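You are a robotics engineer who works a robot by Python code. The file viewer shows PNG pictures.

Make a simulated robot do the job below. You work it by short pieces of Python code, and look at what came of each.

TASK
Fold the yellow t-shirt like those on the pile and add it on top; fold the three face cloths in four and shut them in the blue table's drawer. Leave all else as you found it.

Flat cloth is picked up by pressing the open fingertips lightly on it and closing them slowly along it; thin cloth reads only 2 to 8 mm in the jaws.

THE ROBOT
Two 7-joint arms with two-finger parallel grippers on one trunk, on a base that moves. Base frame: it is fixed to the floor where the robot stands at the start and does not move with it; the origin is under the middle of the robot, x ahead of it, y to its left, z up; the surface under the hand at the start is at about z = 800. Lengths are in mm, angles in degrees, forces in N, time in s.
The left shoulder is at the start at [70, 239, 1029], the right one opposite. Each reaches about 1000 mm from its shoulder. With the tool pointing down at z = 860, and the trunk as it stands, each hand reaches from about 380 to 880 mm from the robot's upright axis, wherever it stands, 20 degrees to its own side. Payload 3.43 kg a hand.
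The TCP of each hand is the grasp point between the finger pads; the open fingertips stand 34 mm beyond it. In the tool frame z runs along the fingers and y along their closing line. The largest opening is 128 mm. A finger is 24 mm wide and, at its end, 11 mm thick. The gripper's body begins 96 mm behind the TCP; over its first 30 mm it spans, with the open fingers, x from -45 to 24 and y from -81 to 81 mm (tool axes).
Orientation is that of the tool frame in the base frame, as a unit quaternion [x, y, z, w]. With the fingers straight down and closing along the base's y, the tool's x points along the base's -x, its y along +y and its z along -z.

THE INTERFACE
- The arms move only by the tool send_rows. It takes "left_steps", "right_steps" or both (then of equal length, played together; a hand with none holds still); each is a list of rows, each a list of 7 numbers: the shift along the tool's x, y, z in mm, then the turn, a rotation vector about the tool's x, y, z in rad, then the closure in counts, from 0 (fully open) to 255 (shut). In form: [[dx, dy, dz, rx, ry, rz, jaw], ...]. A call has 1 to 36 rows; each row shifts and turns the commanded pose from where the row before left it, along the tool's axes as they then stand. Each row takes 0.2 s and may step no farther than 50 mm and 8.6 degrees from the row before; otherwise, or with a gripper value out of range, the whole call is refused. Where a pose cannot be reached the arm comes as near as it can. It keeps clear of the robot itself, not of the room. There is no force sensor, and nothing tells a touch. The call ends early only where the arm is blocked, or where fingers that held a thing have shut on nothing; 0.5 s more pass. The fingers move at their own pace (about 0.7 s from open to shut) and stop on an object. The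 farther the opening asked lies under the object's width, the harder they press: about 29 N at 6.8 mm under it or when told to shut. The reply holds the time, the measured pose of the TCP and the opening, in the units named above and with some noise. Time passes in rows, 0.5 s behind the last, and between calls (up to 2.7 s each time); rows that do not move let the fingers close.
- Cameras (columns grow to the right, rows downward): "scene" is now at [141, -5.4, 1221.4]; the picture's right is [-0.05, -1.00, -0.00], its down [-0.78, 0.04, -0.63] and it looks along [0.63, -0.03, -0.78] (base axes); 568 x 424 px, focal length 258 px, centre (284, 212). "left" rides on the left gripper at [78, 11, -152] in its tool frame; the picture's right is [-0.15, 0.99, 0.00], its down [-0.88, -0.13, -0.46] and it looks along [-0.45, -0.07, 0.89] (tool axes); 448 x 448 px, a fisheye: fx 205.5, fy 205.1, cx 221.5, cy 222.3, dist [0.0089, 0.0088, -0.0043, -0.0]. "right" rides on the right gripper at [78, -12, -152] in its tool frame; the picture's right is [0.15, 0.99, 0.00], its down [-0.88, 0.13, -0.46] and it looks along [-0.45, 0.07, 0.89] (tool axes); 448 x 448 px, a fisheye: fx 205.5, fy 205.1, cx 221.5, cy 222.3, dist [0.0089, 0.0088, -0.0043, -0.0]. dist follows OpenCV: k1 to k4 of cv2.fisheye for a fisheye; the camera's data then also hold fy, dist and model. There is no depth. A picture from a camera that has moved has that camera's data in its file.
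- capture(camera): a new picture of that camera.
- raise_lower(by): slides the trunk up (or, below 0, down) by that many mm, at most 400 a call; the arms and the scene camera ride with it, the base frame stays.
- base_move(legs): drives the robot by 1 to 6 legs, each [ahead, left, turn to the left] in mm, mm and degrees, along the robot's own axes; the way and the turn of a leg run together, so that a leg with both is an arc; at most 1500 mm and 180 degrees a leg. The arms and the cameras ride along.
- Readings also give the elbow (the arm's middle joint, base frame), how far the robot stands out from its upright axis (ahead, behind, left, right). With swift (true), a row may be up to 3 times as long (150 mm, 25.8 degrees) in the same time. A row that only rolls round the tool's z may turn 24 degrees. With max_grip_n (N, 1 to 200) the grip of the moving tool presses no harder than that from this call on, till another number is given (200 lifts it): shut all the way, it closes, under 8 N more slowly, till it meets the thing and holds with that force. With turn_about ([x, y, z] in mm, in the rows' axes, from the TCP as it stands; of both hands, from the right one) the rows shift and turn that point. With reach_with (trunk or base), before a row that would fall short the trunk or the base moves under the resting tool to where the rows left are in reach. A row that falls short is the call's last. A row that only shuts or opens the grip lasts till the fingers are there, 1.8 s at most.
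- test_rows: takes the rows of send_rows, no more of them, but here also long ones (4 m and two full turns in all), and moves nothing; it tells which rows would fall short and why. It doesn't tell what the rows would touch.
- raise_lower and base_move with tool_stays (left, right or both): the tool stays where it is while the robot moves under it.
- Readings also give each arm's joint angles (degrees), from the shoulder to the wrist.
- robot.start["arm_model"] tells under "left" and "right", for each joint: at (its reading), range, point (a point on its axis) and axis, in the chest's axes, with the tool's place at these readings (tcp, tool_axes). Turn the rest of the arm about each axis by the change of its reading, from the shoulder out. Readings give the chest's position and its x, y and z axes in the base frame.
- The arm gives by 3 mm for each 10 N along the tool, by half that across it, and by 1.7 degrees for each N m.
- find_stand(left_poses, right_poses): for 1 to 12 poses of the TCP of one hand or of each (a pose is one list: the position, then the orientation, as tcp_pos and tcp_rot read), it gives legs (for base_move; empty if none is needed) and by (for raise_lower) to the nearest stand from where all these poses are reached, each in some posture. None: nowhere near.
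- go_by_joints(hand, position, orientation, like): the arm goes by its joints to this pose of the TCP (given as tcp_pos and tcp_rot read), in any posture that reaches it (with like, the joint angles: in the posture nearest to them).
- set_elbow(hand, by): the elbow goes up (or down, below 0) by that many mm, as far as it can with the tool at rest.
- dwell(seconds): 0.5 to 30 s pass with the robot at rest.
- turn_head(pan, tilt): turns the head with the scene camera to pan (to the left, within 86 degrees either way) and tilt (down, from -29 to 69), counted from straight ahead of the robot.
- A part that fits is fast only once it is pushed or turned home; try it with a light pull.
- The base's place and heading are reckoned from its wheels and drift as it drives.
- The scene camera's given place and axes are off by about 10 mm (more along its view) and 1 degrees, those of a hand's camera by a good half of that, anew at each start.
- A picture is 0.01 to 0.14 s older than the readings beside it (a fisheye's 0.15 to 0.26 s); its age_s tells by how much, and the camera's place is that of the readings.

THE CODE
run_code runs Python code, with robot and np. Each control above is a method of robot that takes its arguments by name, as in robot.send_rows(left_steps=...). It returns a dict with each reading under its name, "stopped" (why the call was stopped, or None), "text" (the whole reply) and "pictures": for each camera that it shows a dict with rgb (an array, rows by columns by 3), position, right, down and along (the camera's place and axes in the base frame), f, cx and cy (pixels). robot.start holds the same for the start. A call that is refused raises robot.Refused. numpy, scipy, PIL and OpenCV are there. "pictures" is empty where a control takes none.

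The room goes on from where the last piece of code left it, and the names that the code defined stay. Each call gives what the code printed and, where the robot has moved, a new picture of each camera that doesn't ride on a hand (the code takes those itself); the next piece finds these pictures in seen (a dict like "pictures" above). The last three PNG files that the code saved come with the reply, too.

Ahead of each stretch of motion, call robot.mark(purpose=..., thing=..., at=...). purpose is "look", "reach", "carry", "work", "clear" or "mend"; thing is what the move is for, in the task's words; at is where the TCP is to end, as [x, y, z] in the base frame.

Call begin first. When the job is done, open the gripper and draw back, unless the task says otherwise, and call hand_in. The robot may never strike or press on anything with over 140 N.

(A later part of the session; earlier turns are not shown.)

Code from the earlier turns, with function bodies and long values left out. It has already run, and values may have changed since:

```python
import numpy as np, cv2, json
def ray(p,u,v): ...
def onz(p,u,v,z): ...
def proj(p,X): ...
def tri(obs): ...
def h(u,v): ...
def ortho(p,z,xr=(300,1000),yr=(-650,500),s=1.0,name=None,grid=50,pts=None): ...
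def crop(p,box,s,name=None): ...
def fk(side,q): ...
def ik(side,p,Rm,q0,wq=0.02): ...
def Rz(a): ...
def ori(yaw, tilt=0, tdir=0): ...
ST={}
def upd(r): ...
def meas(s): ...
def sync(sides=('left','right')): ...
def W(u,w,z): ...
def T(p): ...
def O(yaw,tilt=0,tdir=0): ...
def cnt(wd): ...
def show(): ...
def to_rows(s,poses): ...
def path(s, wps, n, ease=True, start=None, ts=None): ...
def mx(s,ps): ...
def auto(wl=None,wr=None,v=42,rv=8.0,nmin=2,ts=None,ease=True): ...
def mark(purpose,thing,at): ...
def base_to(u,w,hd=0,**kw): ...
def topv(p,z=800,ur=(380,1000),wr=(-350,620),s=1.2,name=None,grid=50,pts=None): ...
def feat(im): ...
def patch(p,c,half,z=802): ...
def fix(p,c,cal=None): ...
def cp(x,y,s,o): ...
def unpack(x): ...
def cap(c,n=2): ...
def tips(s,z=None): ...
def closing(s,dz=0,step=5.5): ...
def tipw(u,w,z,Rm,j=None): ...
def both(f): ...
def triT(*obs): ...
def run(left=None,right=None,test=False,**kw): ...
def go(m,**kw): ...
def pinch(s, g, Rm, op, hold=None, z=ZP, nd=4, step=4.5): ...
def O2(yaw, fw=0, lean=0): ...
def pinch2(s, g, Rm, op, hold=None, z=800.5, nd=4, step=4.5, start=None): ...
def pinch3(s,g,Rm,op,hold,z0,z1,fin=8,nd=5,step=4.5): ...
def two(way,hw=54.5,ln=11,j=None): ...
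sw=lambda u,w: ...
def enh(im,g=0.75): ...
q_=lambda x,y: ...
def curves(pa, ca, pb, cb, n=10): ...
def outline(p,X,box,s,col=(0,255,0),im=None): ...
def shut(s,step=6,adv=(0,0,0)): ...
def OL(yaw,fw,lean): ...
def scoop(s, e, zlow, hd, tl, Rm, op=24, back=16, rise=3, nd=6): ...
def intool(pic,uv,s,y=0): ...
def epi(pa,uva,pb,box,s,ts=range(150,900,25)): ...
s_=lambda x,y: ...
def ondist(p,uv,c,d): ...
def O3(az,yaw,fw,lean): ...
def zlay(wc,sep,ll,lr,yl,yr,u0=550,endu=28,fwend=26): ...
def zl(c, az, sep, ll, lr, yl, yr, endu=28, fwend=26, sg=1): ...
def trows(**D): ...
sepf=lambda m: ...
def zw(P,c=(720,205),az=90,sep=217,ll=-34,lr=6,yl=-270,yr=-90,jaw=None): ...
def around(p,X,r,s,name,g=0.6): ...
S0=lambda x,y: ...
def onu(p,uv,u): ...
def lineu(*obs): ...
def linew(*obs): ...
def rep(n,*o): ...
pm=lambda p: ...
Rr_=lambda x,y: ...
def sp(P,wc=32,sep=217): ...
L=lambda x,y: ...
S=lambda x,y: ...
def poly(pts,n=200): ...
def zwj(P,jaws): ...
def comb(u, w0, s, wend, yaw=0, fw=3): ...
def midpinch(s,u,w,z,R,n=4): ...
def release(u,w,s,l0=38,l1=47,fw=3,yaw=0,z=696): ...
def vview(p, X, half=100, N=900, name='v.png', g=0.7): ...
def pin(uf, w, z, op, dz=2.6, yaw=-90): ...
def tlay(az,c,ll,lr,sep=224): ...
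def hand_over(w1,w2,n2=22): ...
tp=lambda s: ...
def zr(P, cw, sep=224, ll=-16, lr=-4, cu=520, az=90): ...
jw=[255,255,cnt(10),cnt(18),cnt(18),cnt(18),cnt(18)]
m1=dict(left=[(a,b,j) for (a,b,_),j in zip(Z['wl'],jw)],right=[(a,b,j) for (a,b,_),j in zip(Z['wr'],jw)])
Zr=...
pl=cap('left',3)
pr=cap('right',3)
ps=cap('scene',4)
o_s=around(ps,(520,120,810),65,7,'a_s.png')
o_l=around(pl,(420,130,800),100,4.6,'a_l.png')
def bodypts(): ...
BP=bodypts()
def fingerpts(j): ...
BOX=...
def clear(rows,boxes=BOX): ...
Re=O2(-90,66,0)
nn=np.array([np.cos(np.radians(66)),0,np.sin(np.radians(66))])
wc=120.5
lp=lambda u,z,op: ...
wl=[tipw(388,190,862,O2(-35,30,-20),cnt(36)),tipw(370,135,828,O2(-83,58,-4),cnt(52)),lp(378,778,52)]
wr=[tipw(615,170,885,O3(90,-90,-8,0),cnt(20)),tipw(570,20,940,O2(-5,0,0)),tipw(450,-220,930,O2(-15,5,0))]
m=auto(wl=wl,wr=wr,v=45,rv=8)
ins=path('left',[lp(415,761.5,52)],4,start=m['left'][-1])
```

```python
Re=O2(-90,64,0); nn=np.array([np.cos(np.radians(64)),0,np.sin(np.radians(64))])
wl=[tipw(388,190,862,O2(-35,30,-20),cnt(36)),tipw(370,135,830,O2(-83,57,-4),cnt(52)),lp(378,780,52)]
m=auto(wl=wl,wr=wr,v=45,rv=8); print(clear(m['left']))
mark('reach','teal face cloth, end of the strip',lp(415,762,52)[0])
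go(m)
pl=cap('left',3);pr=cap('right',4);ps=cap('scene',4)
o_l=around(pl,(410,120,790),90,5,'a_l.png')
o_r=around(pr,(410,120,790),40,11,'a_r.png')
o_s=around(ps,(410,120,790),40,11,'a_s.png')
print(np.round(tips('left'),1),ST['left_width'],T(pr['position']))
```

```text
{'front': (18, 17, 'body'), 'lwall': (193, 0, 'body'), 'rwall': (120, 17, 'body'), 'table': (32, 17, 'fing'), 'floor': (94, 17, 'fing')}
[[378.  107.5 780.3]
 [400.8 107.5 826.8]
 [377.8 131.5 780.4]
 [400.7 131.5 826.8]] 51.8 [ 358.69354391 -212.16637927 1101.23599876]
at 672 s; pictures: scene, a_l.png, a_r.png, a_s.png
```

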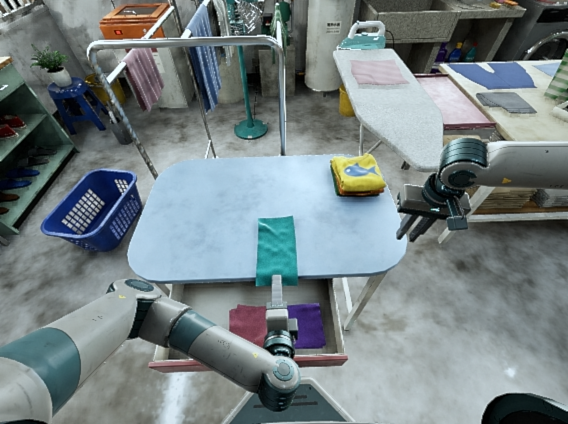

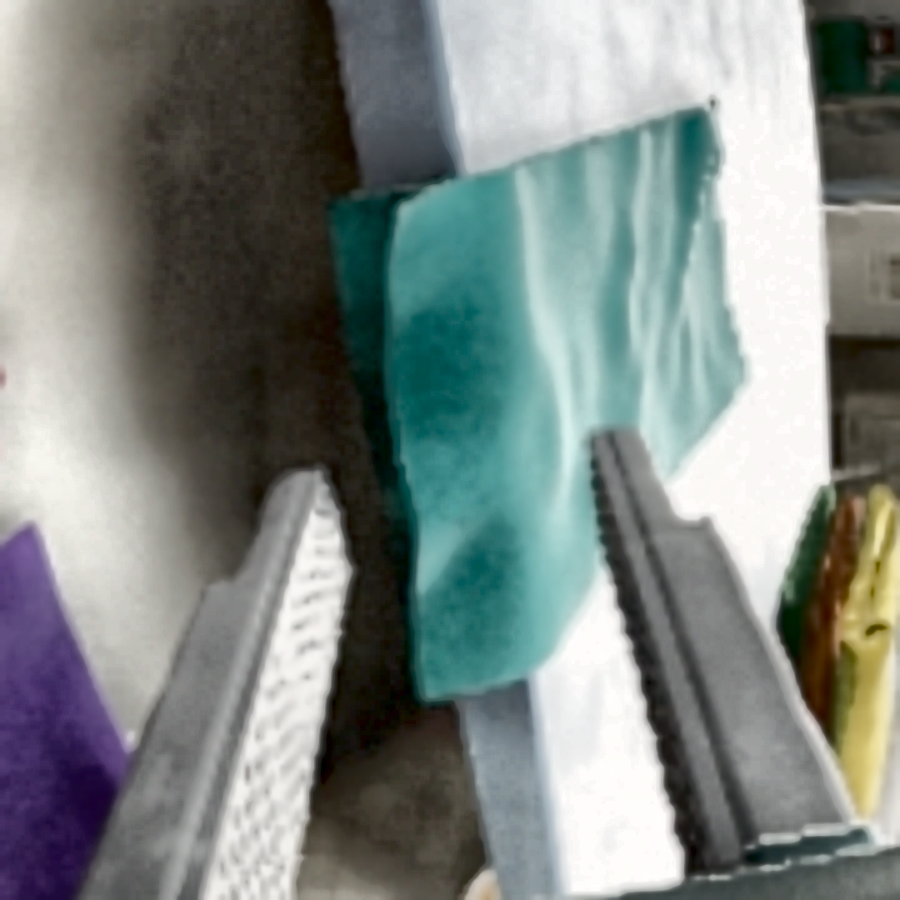

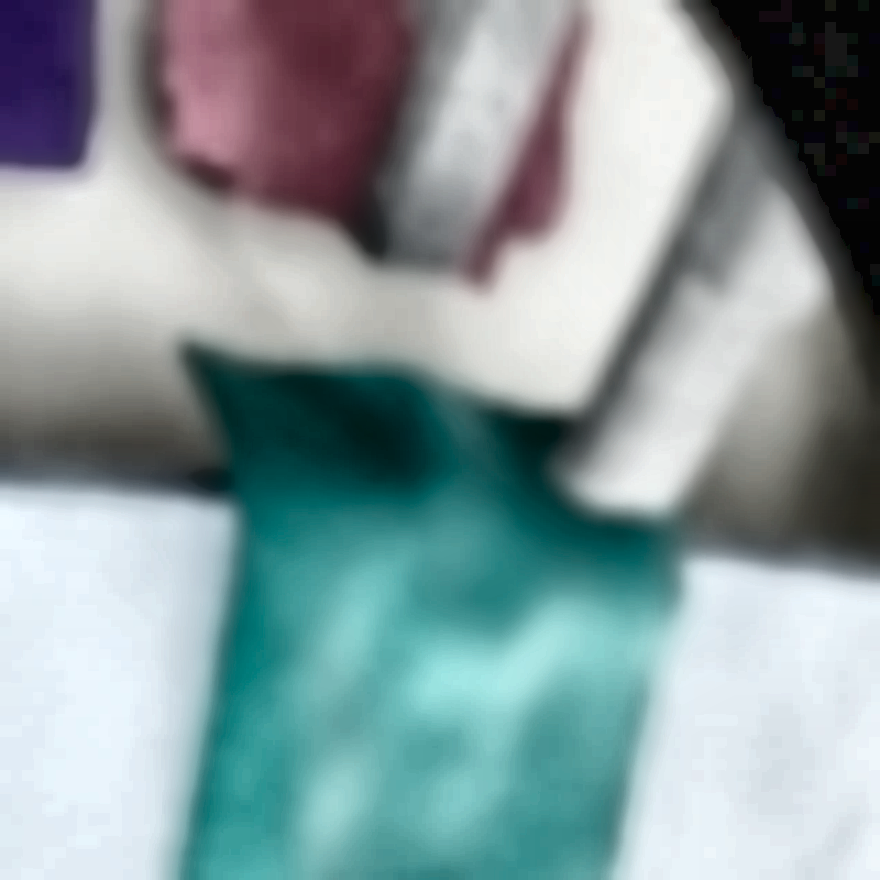

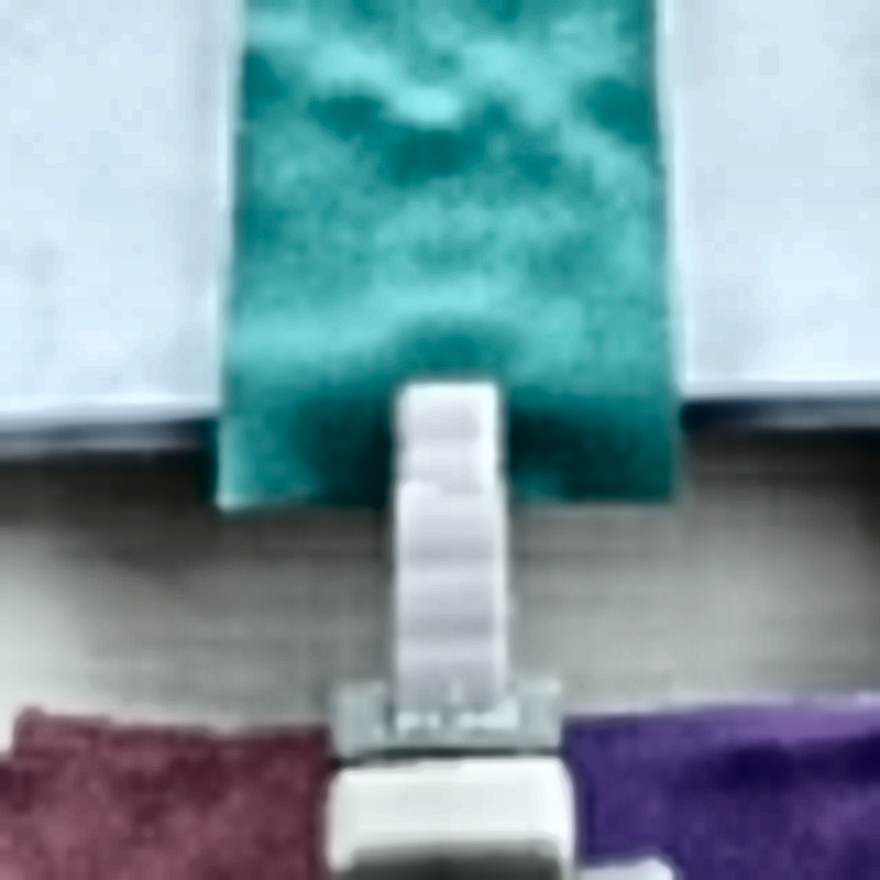

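```python
for q in[(330,200),(355,370),(385,490),(405,580),(420,700)]: print(q,[onu(pl,cp(*q,5,o_l),u) for u in(396,404)])
print('top edge',[T(onz(pl,*cp(*q,5,o_l),800)).round() for q in[(435,60),(535,760)]],'lower edge',[onu(pl,cp(*q,5,o_l),420) for q in[(340,60),(470,760)]])
for q in[(185,345),(300,368),(410,372),(500,408),(560,415)]: print(q,T(onz(pr,*cp(*q,11,o_r),780)).round())
```

```text
(330, 200) [array([396., 182., 781.]), array([404., 180., 775.])]
(355, 370) [array([396., 145., 778.]), array([404., 142., 773.])]
(385, 490) [array([396., 117., 780.]), array([404., 113., 774.])]
(405, 580) [array([396.,  95., 780.]), array([404.,  89., 774.])]
(420, 700) [array([396.,  60., 777.]), array([404.,  53., 771.])]
top edge [array([413., 205., 800.]), array([407.,  36., 800.])] lower edge [array([420., 209., 774.]), array([420.,  20., 772.])]
(185, 345) [397.  62. 780.]
(300, 368) [399.  90. 780.]
(410, 372) [397. 118. 780.]
(500, 408) [402. 145. 780.]
(560, 415) [402. 163. 780.]
at 672 s; pictures: none, as the robot has not moved
```

```python
ins=path('left',[lp(413,764,52)],5)
U=[414,413,411.5,410,409,408,408,408,408.5,408.5,408.5]; Zs=[768,773,778,783,788,793,797,801,804,805,805]; OP=[50,46,41,35,29,23,18,13,8,3,3]
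rows=[]; prev=52
for u_,z_,op in zip(U,Zs,OP):
    p,Rm,_=lp(u_,z_,op); rows.append((p,Rm,cnt(prev) if prev>8 else 255)); prev=op
print(clear(ins+rows))
go(dict(left=ins+rows)); print(ST['left_width'],np.round(tips('left'),1))
pl=cap('left',3);pr=cap('right',4);ps=cap('scene',4)
o_l=around(pl,(410,120,805),90,5,'a_l.png')
o_r=around(pr,(410,120,800),40,11,'a_r.png')
o_s=around(ps,(450,120,800),45,10,'a_s.png')
```

```text
{'front': (18, 1, 'body'), 'lwall': (234, 4, 'body'), 'rwall': (118, 4, 'body'), 'table': (8, 6, 'fing'), 'floor': (78, 4, 'fing')}
2.9 [[408.3 107.7 805.1]
 [409.5 107.7 807.7]
 [408.2 131.7 805.2]
 [409.5 131.7 807.8]]
at 676 s; pictures: scene, a_l.png, a_r.png, a_s.png
```

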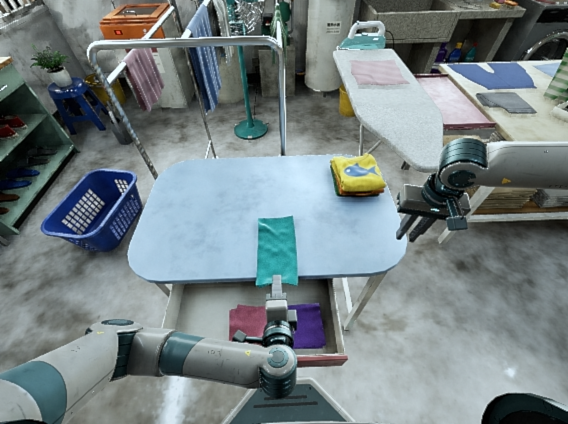

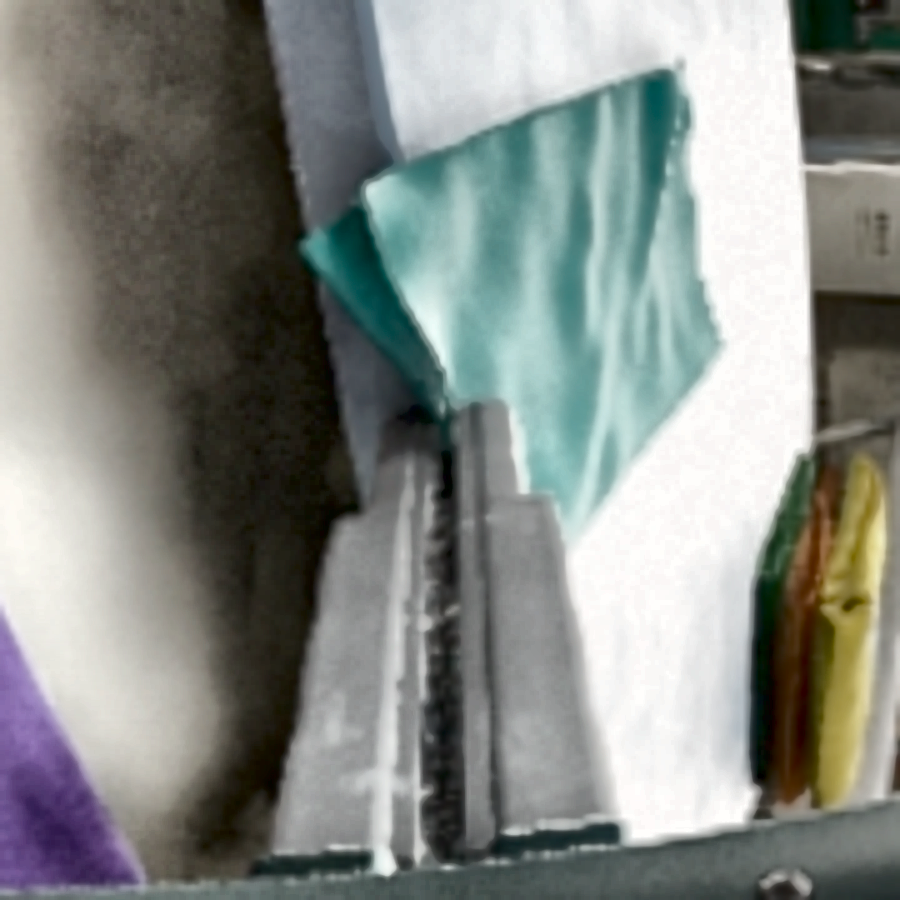

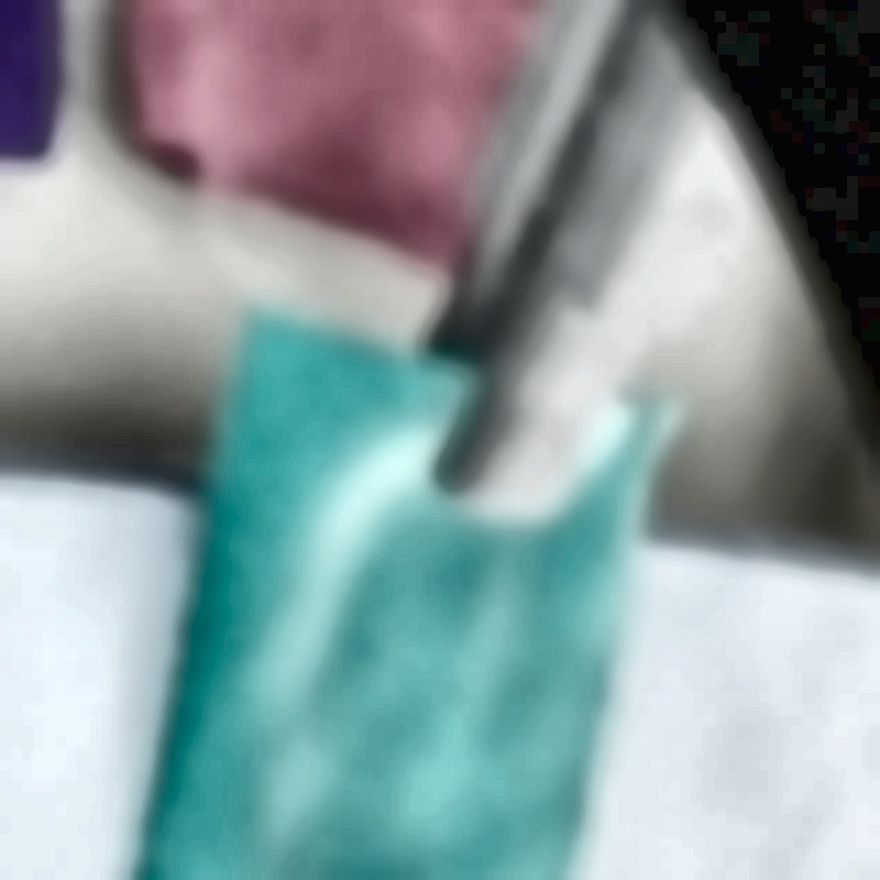

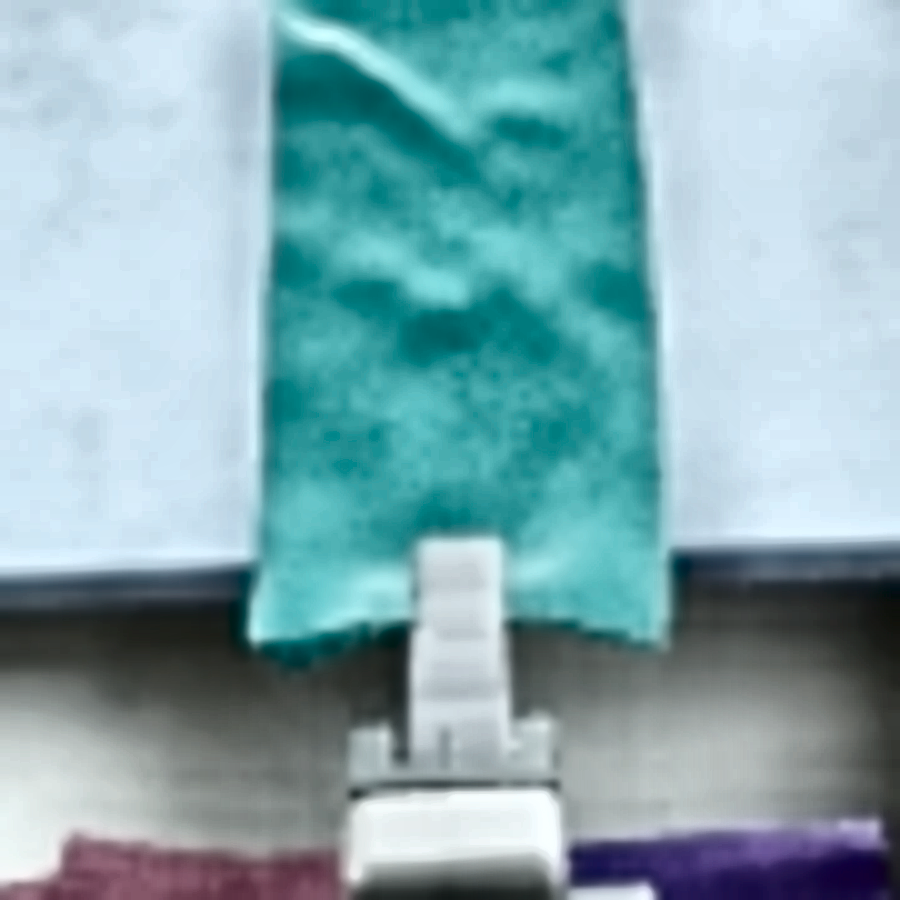

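```python
wl=[tipw(425,120,850,O2(-90,50,0)),tipw(470,122,910,O2(-90,26,0)),tipw(530,125,965,O2(-90,4,0))]
m=auto(wl=wl,v=24,rv=6); print(len(m['left']),clear(m['left']))
mark('carry','teal face cloth into the drawer',tipw(325,300,930,O2(0,0,0))[0])
go(m); r=upd(robot.raise_lower(by=90)); sync(); print(r['stopped'],ST['left_width'],np.mean(tips('left'),0),ST['chest position'])
upd(robot.dwell(seconds=1.5))
pl=cap('left',3);pr=cap('right',4);ps=cap('scene',4)
o_l=around(pl,(530,125,950),90,5,'a_l.png')
try: vview(pr,(530,125,945),140,name='a_r.png')
except Exception as ex: print(ex)
vview(ps,(530,125,945),140,name='a_s.png')
```

```text
13 {'front': (36, 0, 'body'), 'lwall': (245, 0, 'body'), 'rwall': (123, 0, 'body'), 'table': (14, 0, 'fing'), 'floor': (122, 0, 'body')}
None 2.7 [ 529.22936113  124.22774798 1054.38435215] [4.4, 119.1, 1391.6]
at 684 s; pictures: scene, a_l.png, a_r.png, a_s.png
```

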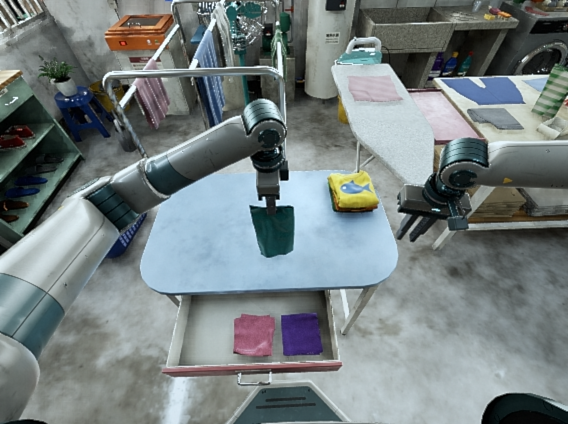

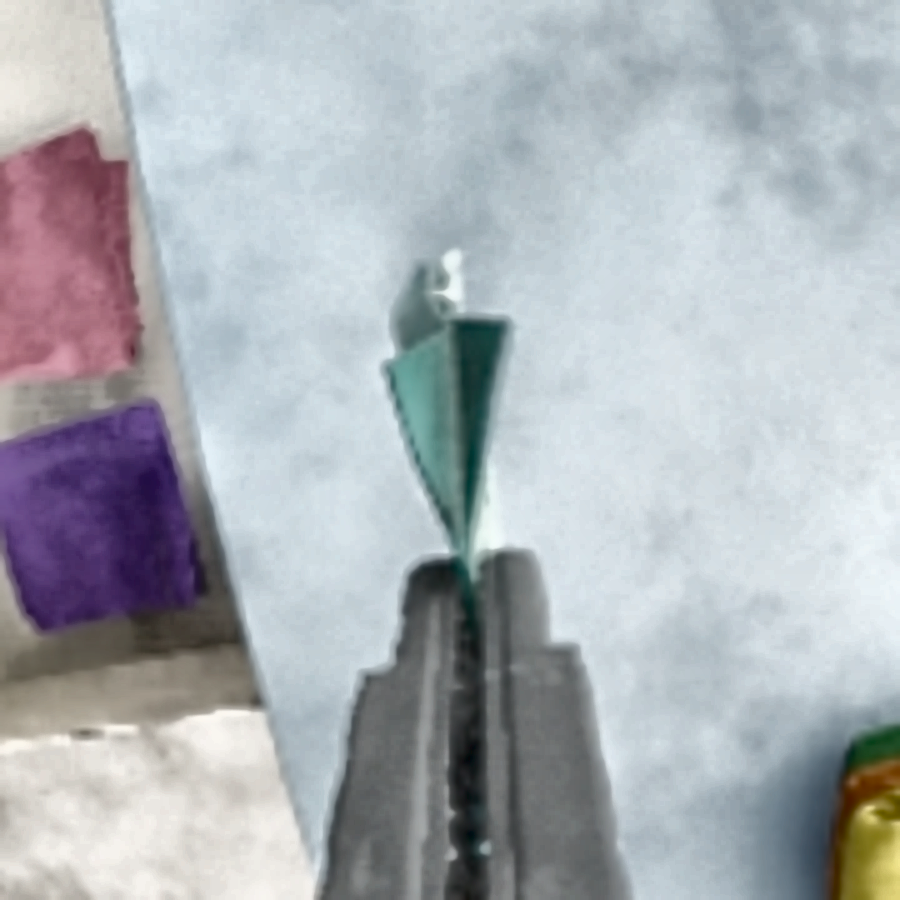

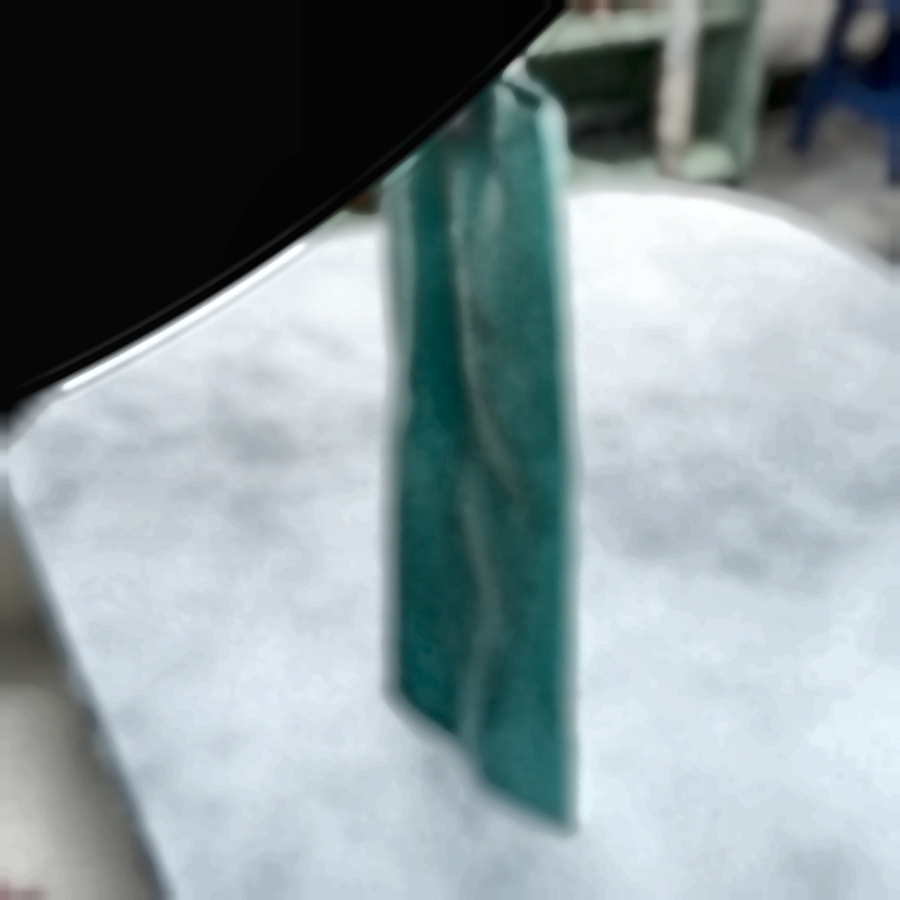

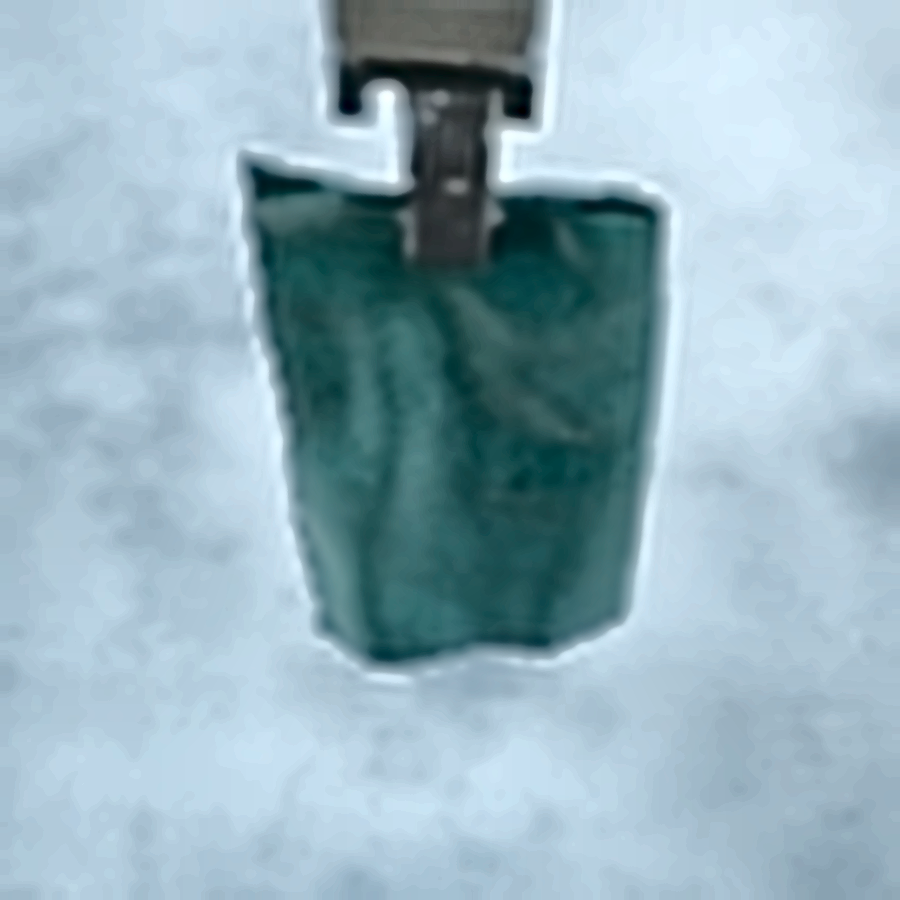

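```python
def zd(P,w0,u=318,yaw=-180,jaw=None): return [tipw(u,w0+d,676+z,O2(yaw,0,f),jaw) for d,z,f in P]
wl=[tipw(440,215,1056,O2(-125,0,0)),tipw(348,275,1040,O2(-168,-2,0)),tipw(324,288,985,O2(-180,0,-4))]+zd([(-7,268,-8)],297)
m=auto(wl=wl,v=18,rv=4.5)
way=path('left',zd([(-2,248,-11),(16,223,-14),(66,181,-16),(119,130,-14),(134,104,-8)],297),15,start=m['left'][-1])
back=path('left',zd([(108,102,3),(72,80,12),(43,45,21),(21,15,25),(-15,43,27)],297),16,start=way[-1])
print(len(m['left']),trows(left=m['left']+way+back)); print(clear(m['left']+way+back))
```

```text
35 OK
{'front': (47, 61, 'body'), 'lwall': (16, 49, 'fing'), 'rwall': (188, 65, 'body'), 'table': (26, 61, 'body'), 'floor': (11, 61, 'fing')}
at 684 s; pictures: scene
```

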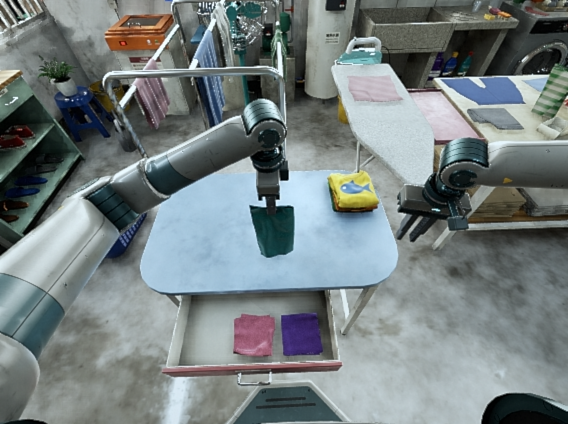

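```python
wl=[tipw(440,215,1056,O2(-125,0,0)),tipw(347,275,1040,O2(-168,-2,0)),tipw(322,288,985,O2(-180,0,-4))]+zd([(-7,268,-8)],297,u=315)
m=auto(wl=wl,v=20,rv=5); print(len(m['left'])); go(m); upd(robot.dwell(seconds=2))
print(ST['left_width'])
pl=cap('left',3);pr=cap('right',4);ps=cap('scene',4)
o_l=around(pl,(315,290,800),90,5,'a_l.png')
o_s=around(ps,(315,290,790),50,9,'a_s.png')
o_r=around(pr,(315,290,780),50,9,'a_r.png')
```

```text
32
2.7
at 693 s; pictures: scene, a_l.png, a_s.png, a_r.png
```

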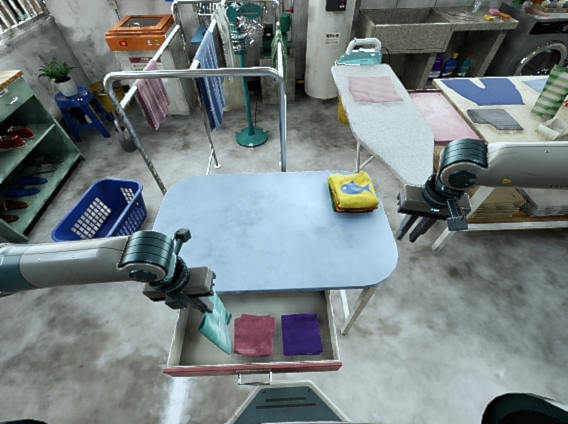

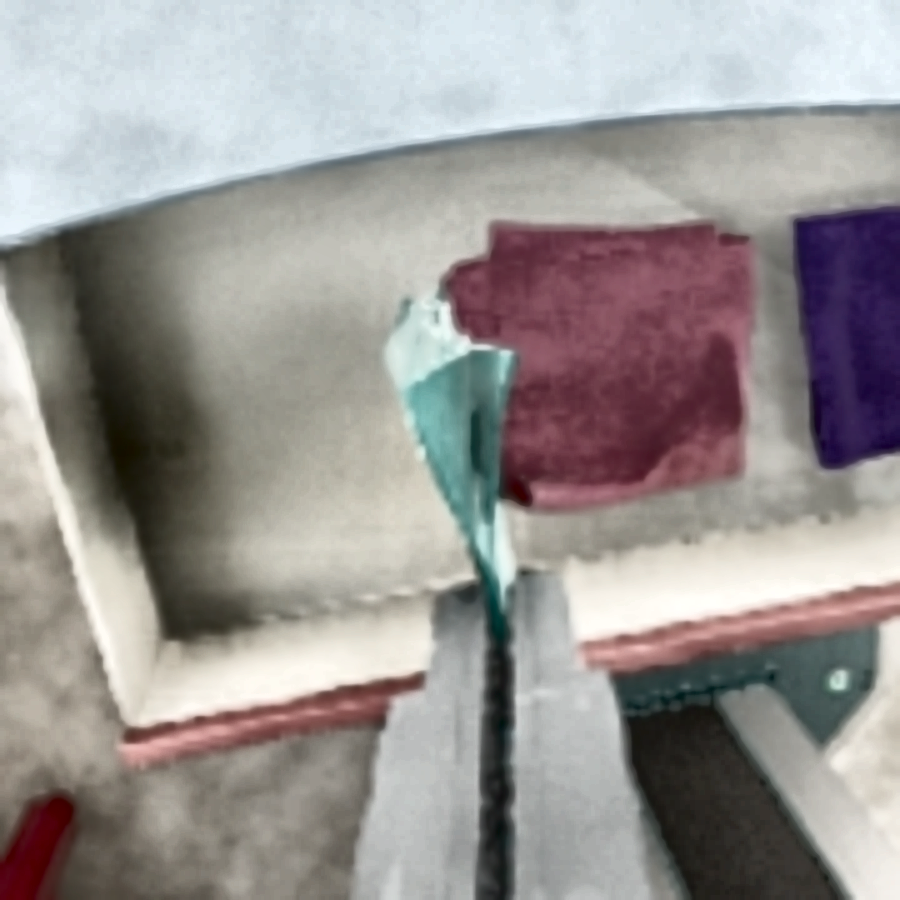

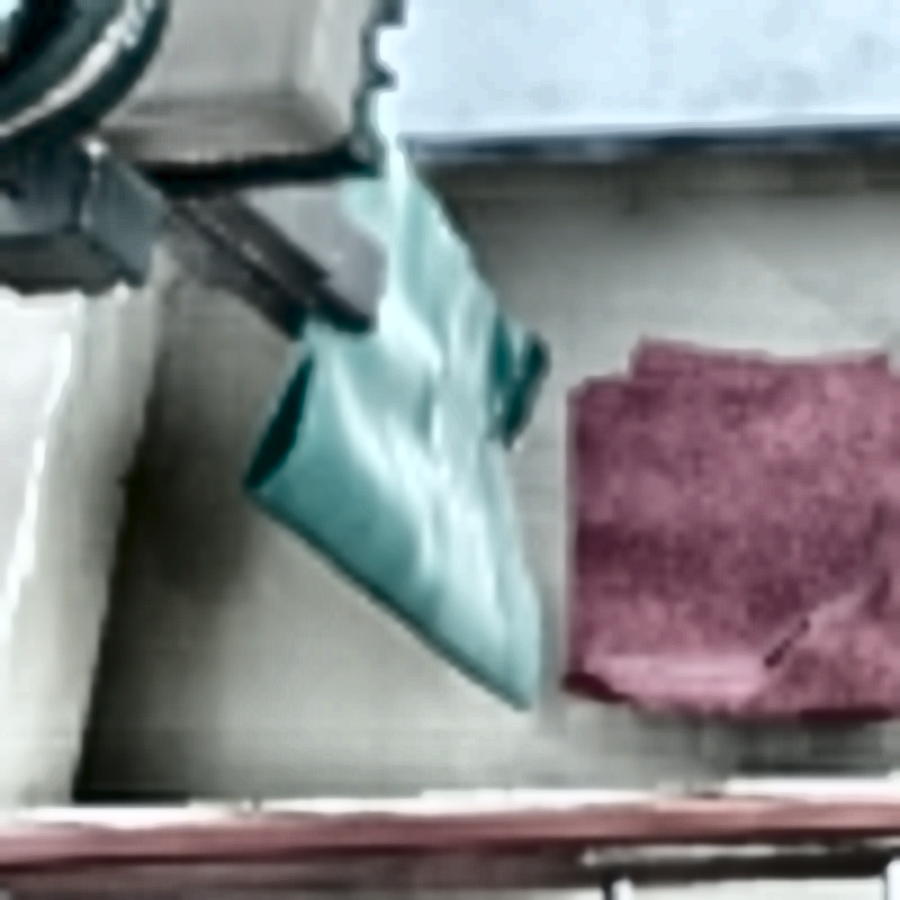

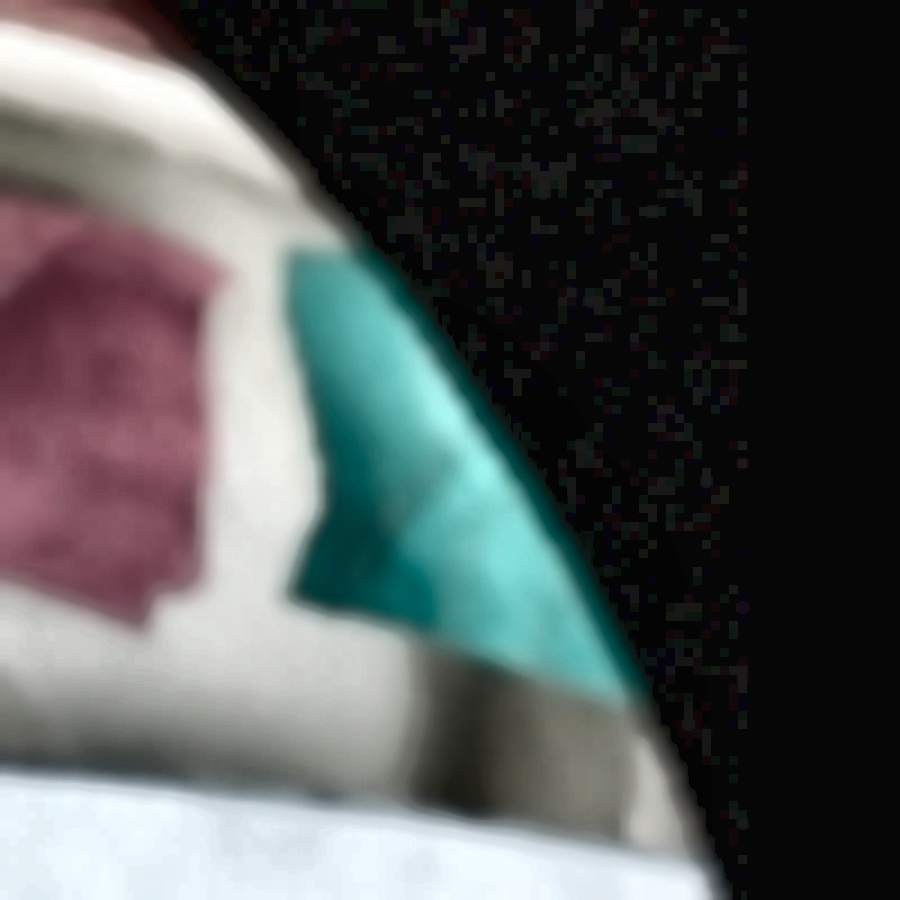

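```python
print('near',triT((ps,cp(528,708,9,o_s)),(pr,cp(288,252,9,o_r))),'far',triT((ps,cp(545,345,9,o_s)),(pr,cp(293,597,9,o_r))),'mid',triT((ps,cp(505,445,9,o_s)),(pr,cp(322,500,9,o_r))))
print('far L',triT((ps,cp(545,345,9,o_s)),(pl,cp(440,297,5,o_l))))
print(np.mean(tips('left'),0))
```

```text
near (array([255., 274., 719.]), [1.2, 1.2]) far (array([369., 276., 724.]), [2.3, 2.3]) mid (array([336., 287., 724.]), [1.7, 1.7])
far L (array([364., 278., 739.]), [5.2, 5.2])
[315.71576782 290.93745582 945.209817  ]
at 693 s; pictures: none, as the robot has not moved
```

```python
m=auto(wl=zd([(2,248,-11),(19,223,-14),(68,181,-16),(120,131,-14),(135,105,-9)],297,u=315),v=18); print(len(m['left']),clear(m['left']))
mark('work','fold the teal face cloth in four',m['left'][-1][0])
go(m); print(ST['left_width'])
pl=cap('left',3);pr=cap('right',4);ps=cap('scene',4)
topv(pl,680,(200,440),(220,480),3.4,'a_l.png')
o_s=around(ps,(315,350,720),45,10,'a_s.png')
topv(ps,680,(200,440),(220,480),3.4,'a_t.png')
```

```text
15 {'front': (77, 14, 'fing'), 'lwall': (17, 14, 'fing'), 'rwall': (369, 1, 'fing'), 'table': (92, 14, 'fing'), 'floor': (103, 14, 'fing')}
2.7
at 697 s; pictures: scene, a_l.png, a_s.png, a_t.png
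```

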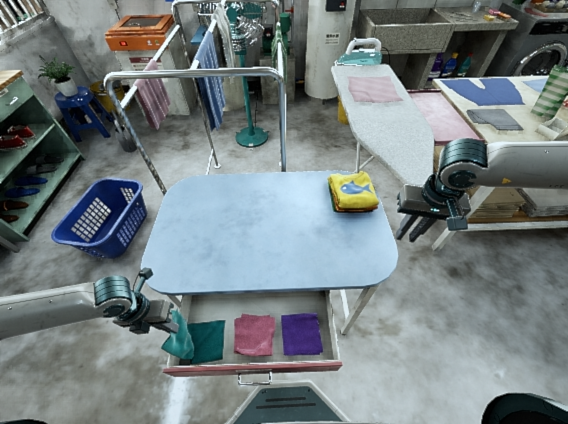

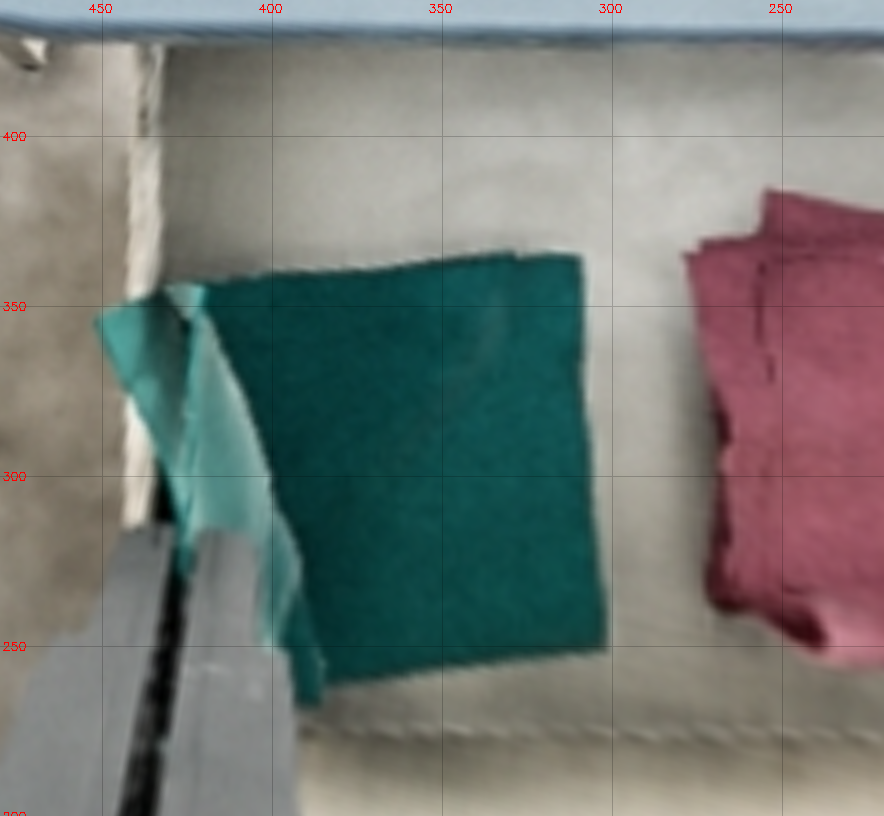

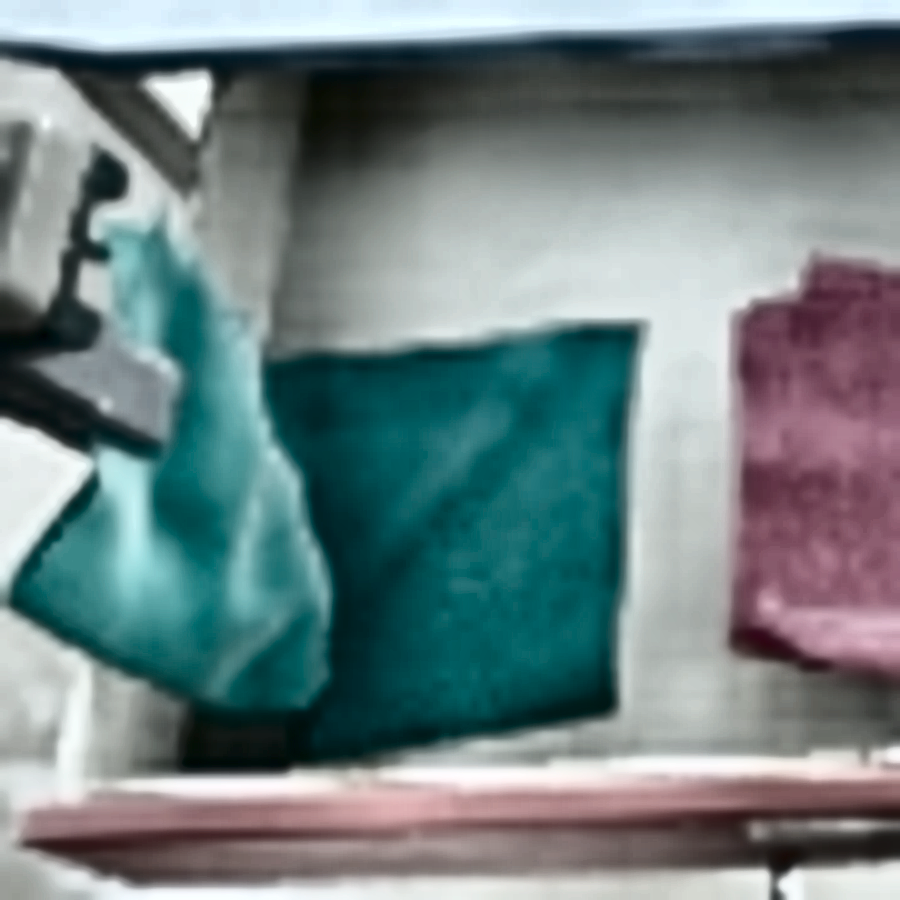

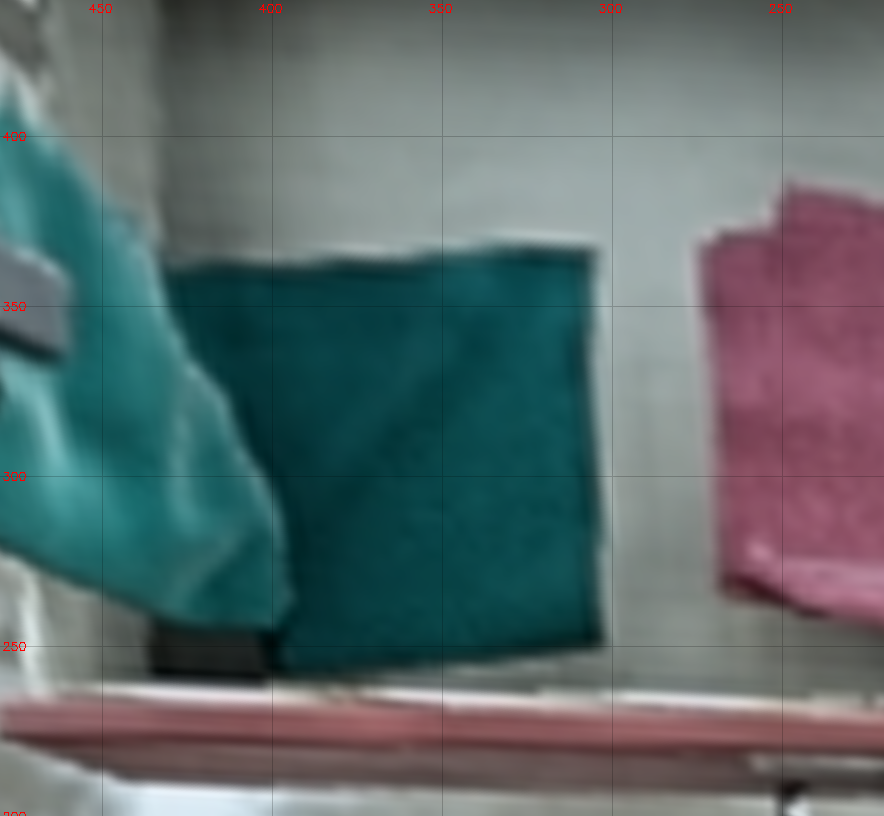

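```python
def zd2(P,w0=305,u0=307.5,yaw=-176.5,jaw=None): return [tipw(u0-0.05*d,w0+d,676+z,O3(yaw+180,-180,0,f),jaw) for d,z,f in P]
wl=zd2([(104,104,3),(70,82,12),(42,47,21),(22,19,25)])
m=auto(wl=wl,v=16); print(len(m['left']),clear(m['left']))
go(m); print(ST['left_width'],np.mean(tips('left'),0))
pl=cap('left',3);pr=cap('right',4);ps=cap('scene',4)
topv(pl,683,(200,440),(220,480),3.4,'a_l.png')
o_s=around(ps,(310,350,700),45,10,'a_s.png')
o_l=around(pl,(310,350,690),140,3.3,'a_t.png')
```

```text
17 {'front': (44, 16, 'body'), 'lwall': (17, 0, 'fing'), 'rwall': (224, 16, 'body'), 'table': (30, 16, 'body'), 'floor': (14, 16, 'fing')}
2.7 [306.29190072 326.50716169 696.26221376]
at 701 s; pictures: scene, a_l.png, a_s.png, a_t.png
```

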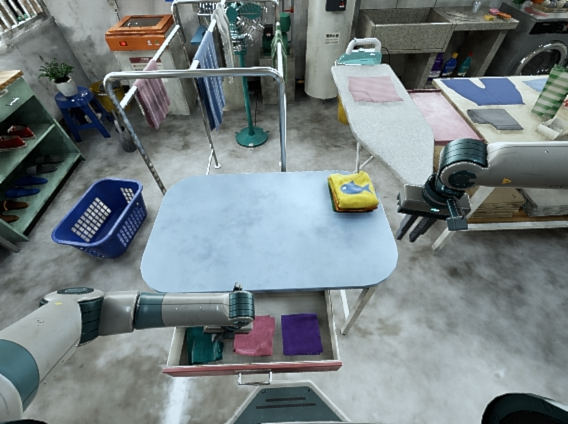

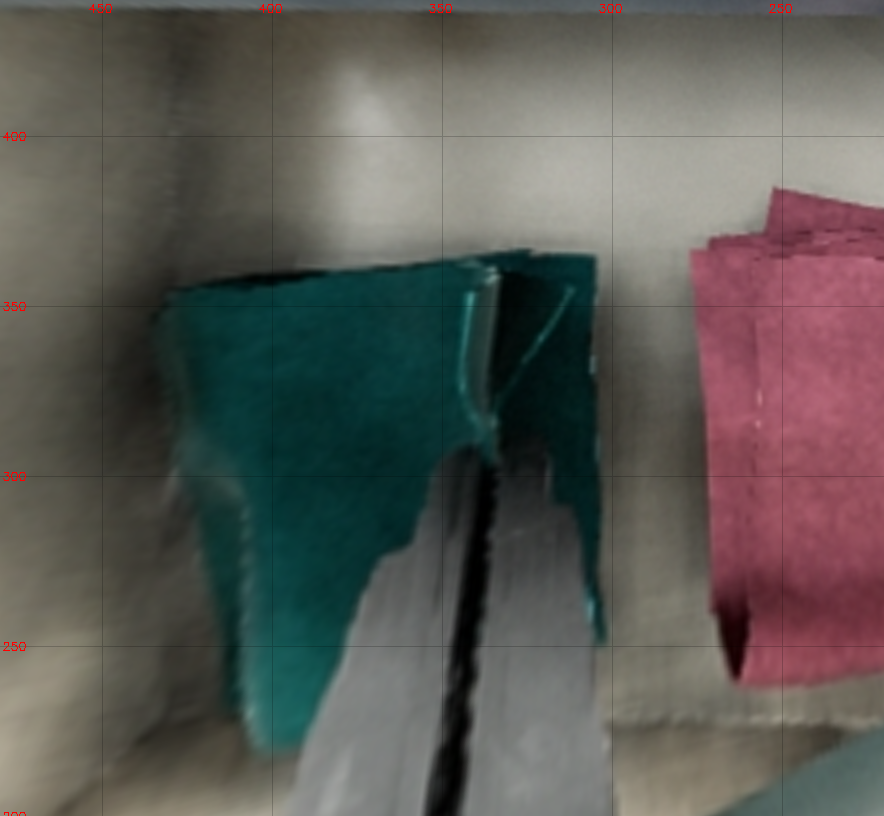

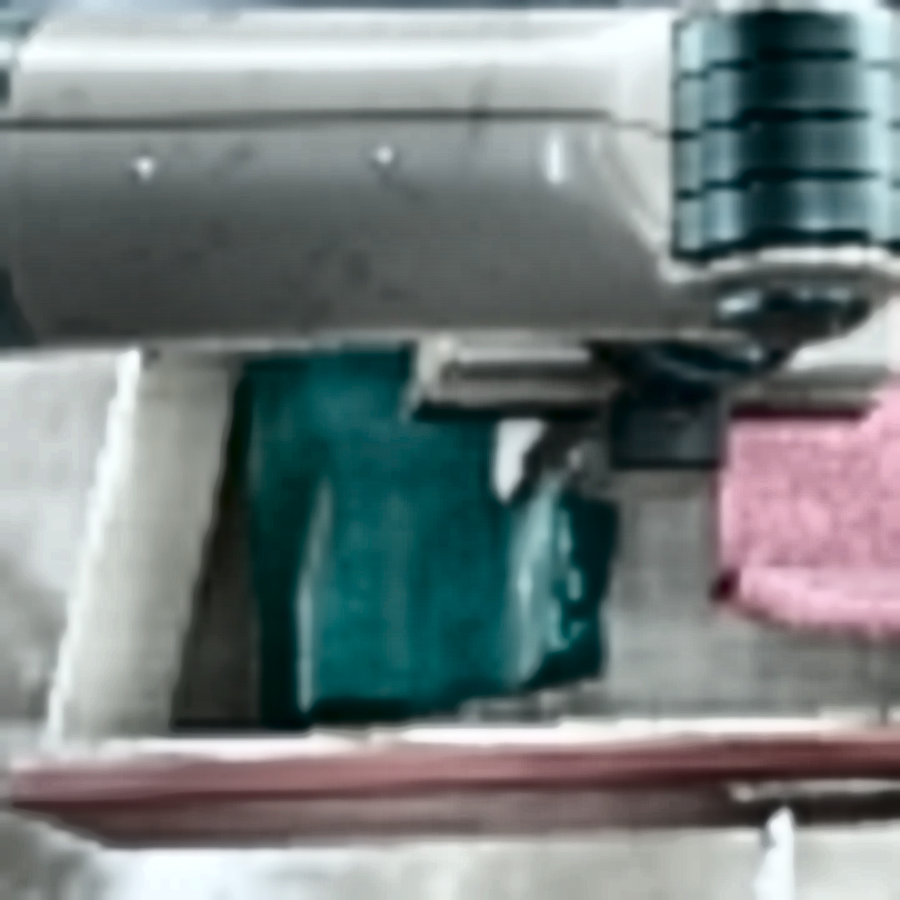

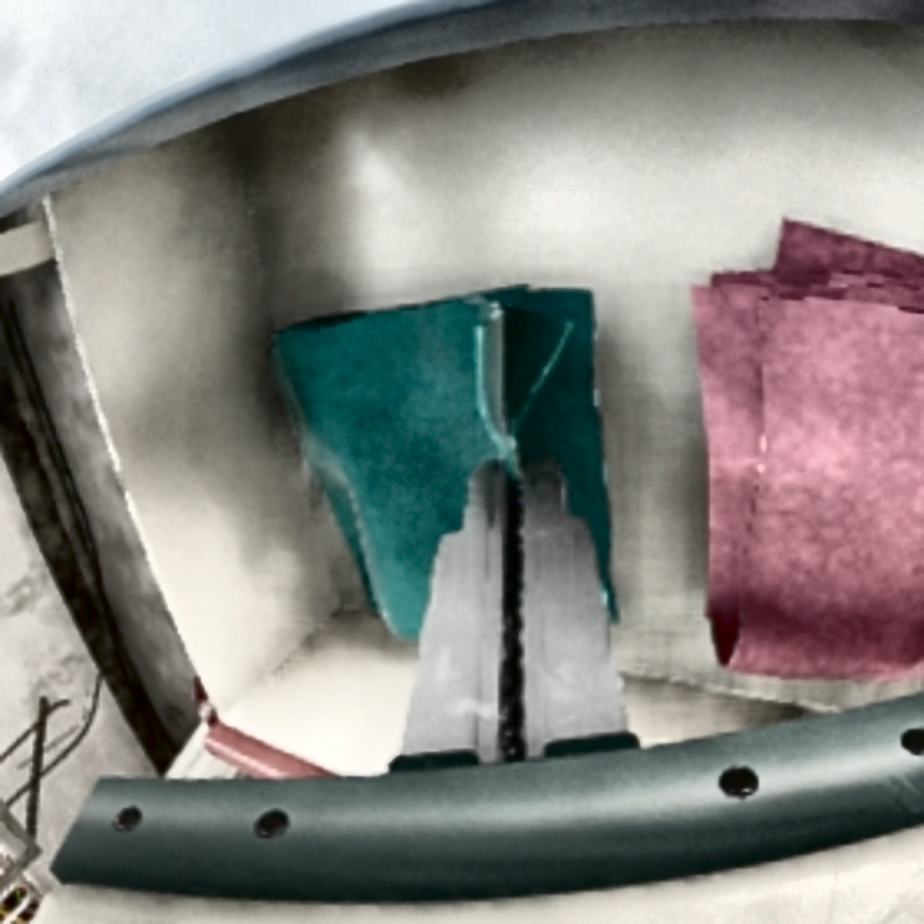

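```python
Ry=lambda l:O3(5,-180,0,l)
rl=[tipw(306,325.5,694.5,Ry(30),255),tipw(306,324.5,694,Ry(35),255),tipw(306,324,694,Ry(39),255),tipw(306,323,696,Ry(41),cnt(13)),tipw(306,320,698,Ry(41),cnt(21)),tipw(306,312,701,Ry(41),cnt(21)),tipw(306,301,708,Ry(41),cnt(21)),tipw(306,290,720,Ry(41),cnt(21))]
up=path('left',[tipw(306,275,760,Ry(32),cnt(21)),tipw(308,300,815,O3(12,-180,0,14),cnt(21))],6,start=rl[-1])
m=dict(left=rl+up); print(mx('left',m['left']),trows(**m),clear(m['left']))
```

```text
(np.float64(27.620716779041203), np.float64(6.731601576448414)) OK {'front': (44, 2, 'body'), 'lwall': (101, 4, 'fing'), 'rwall': (151, 7, 'body'), 'table': (2, 4, 'body'), 'floor': (8, 4, 'fing')}
at 701 s; pictures: scene
```

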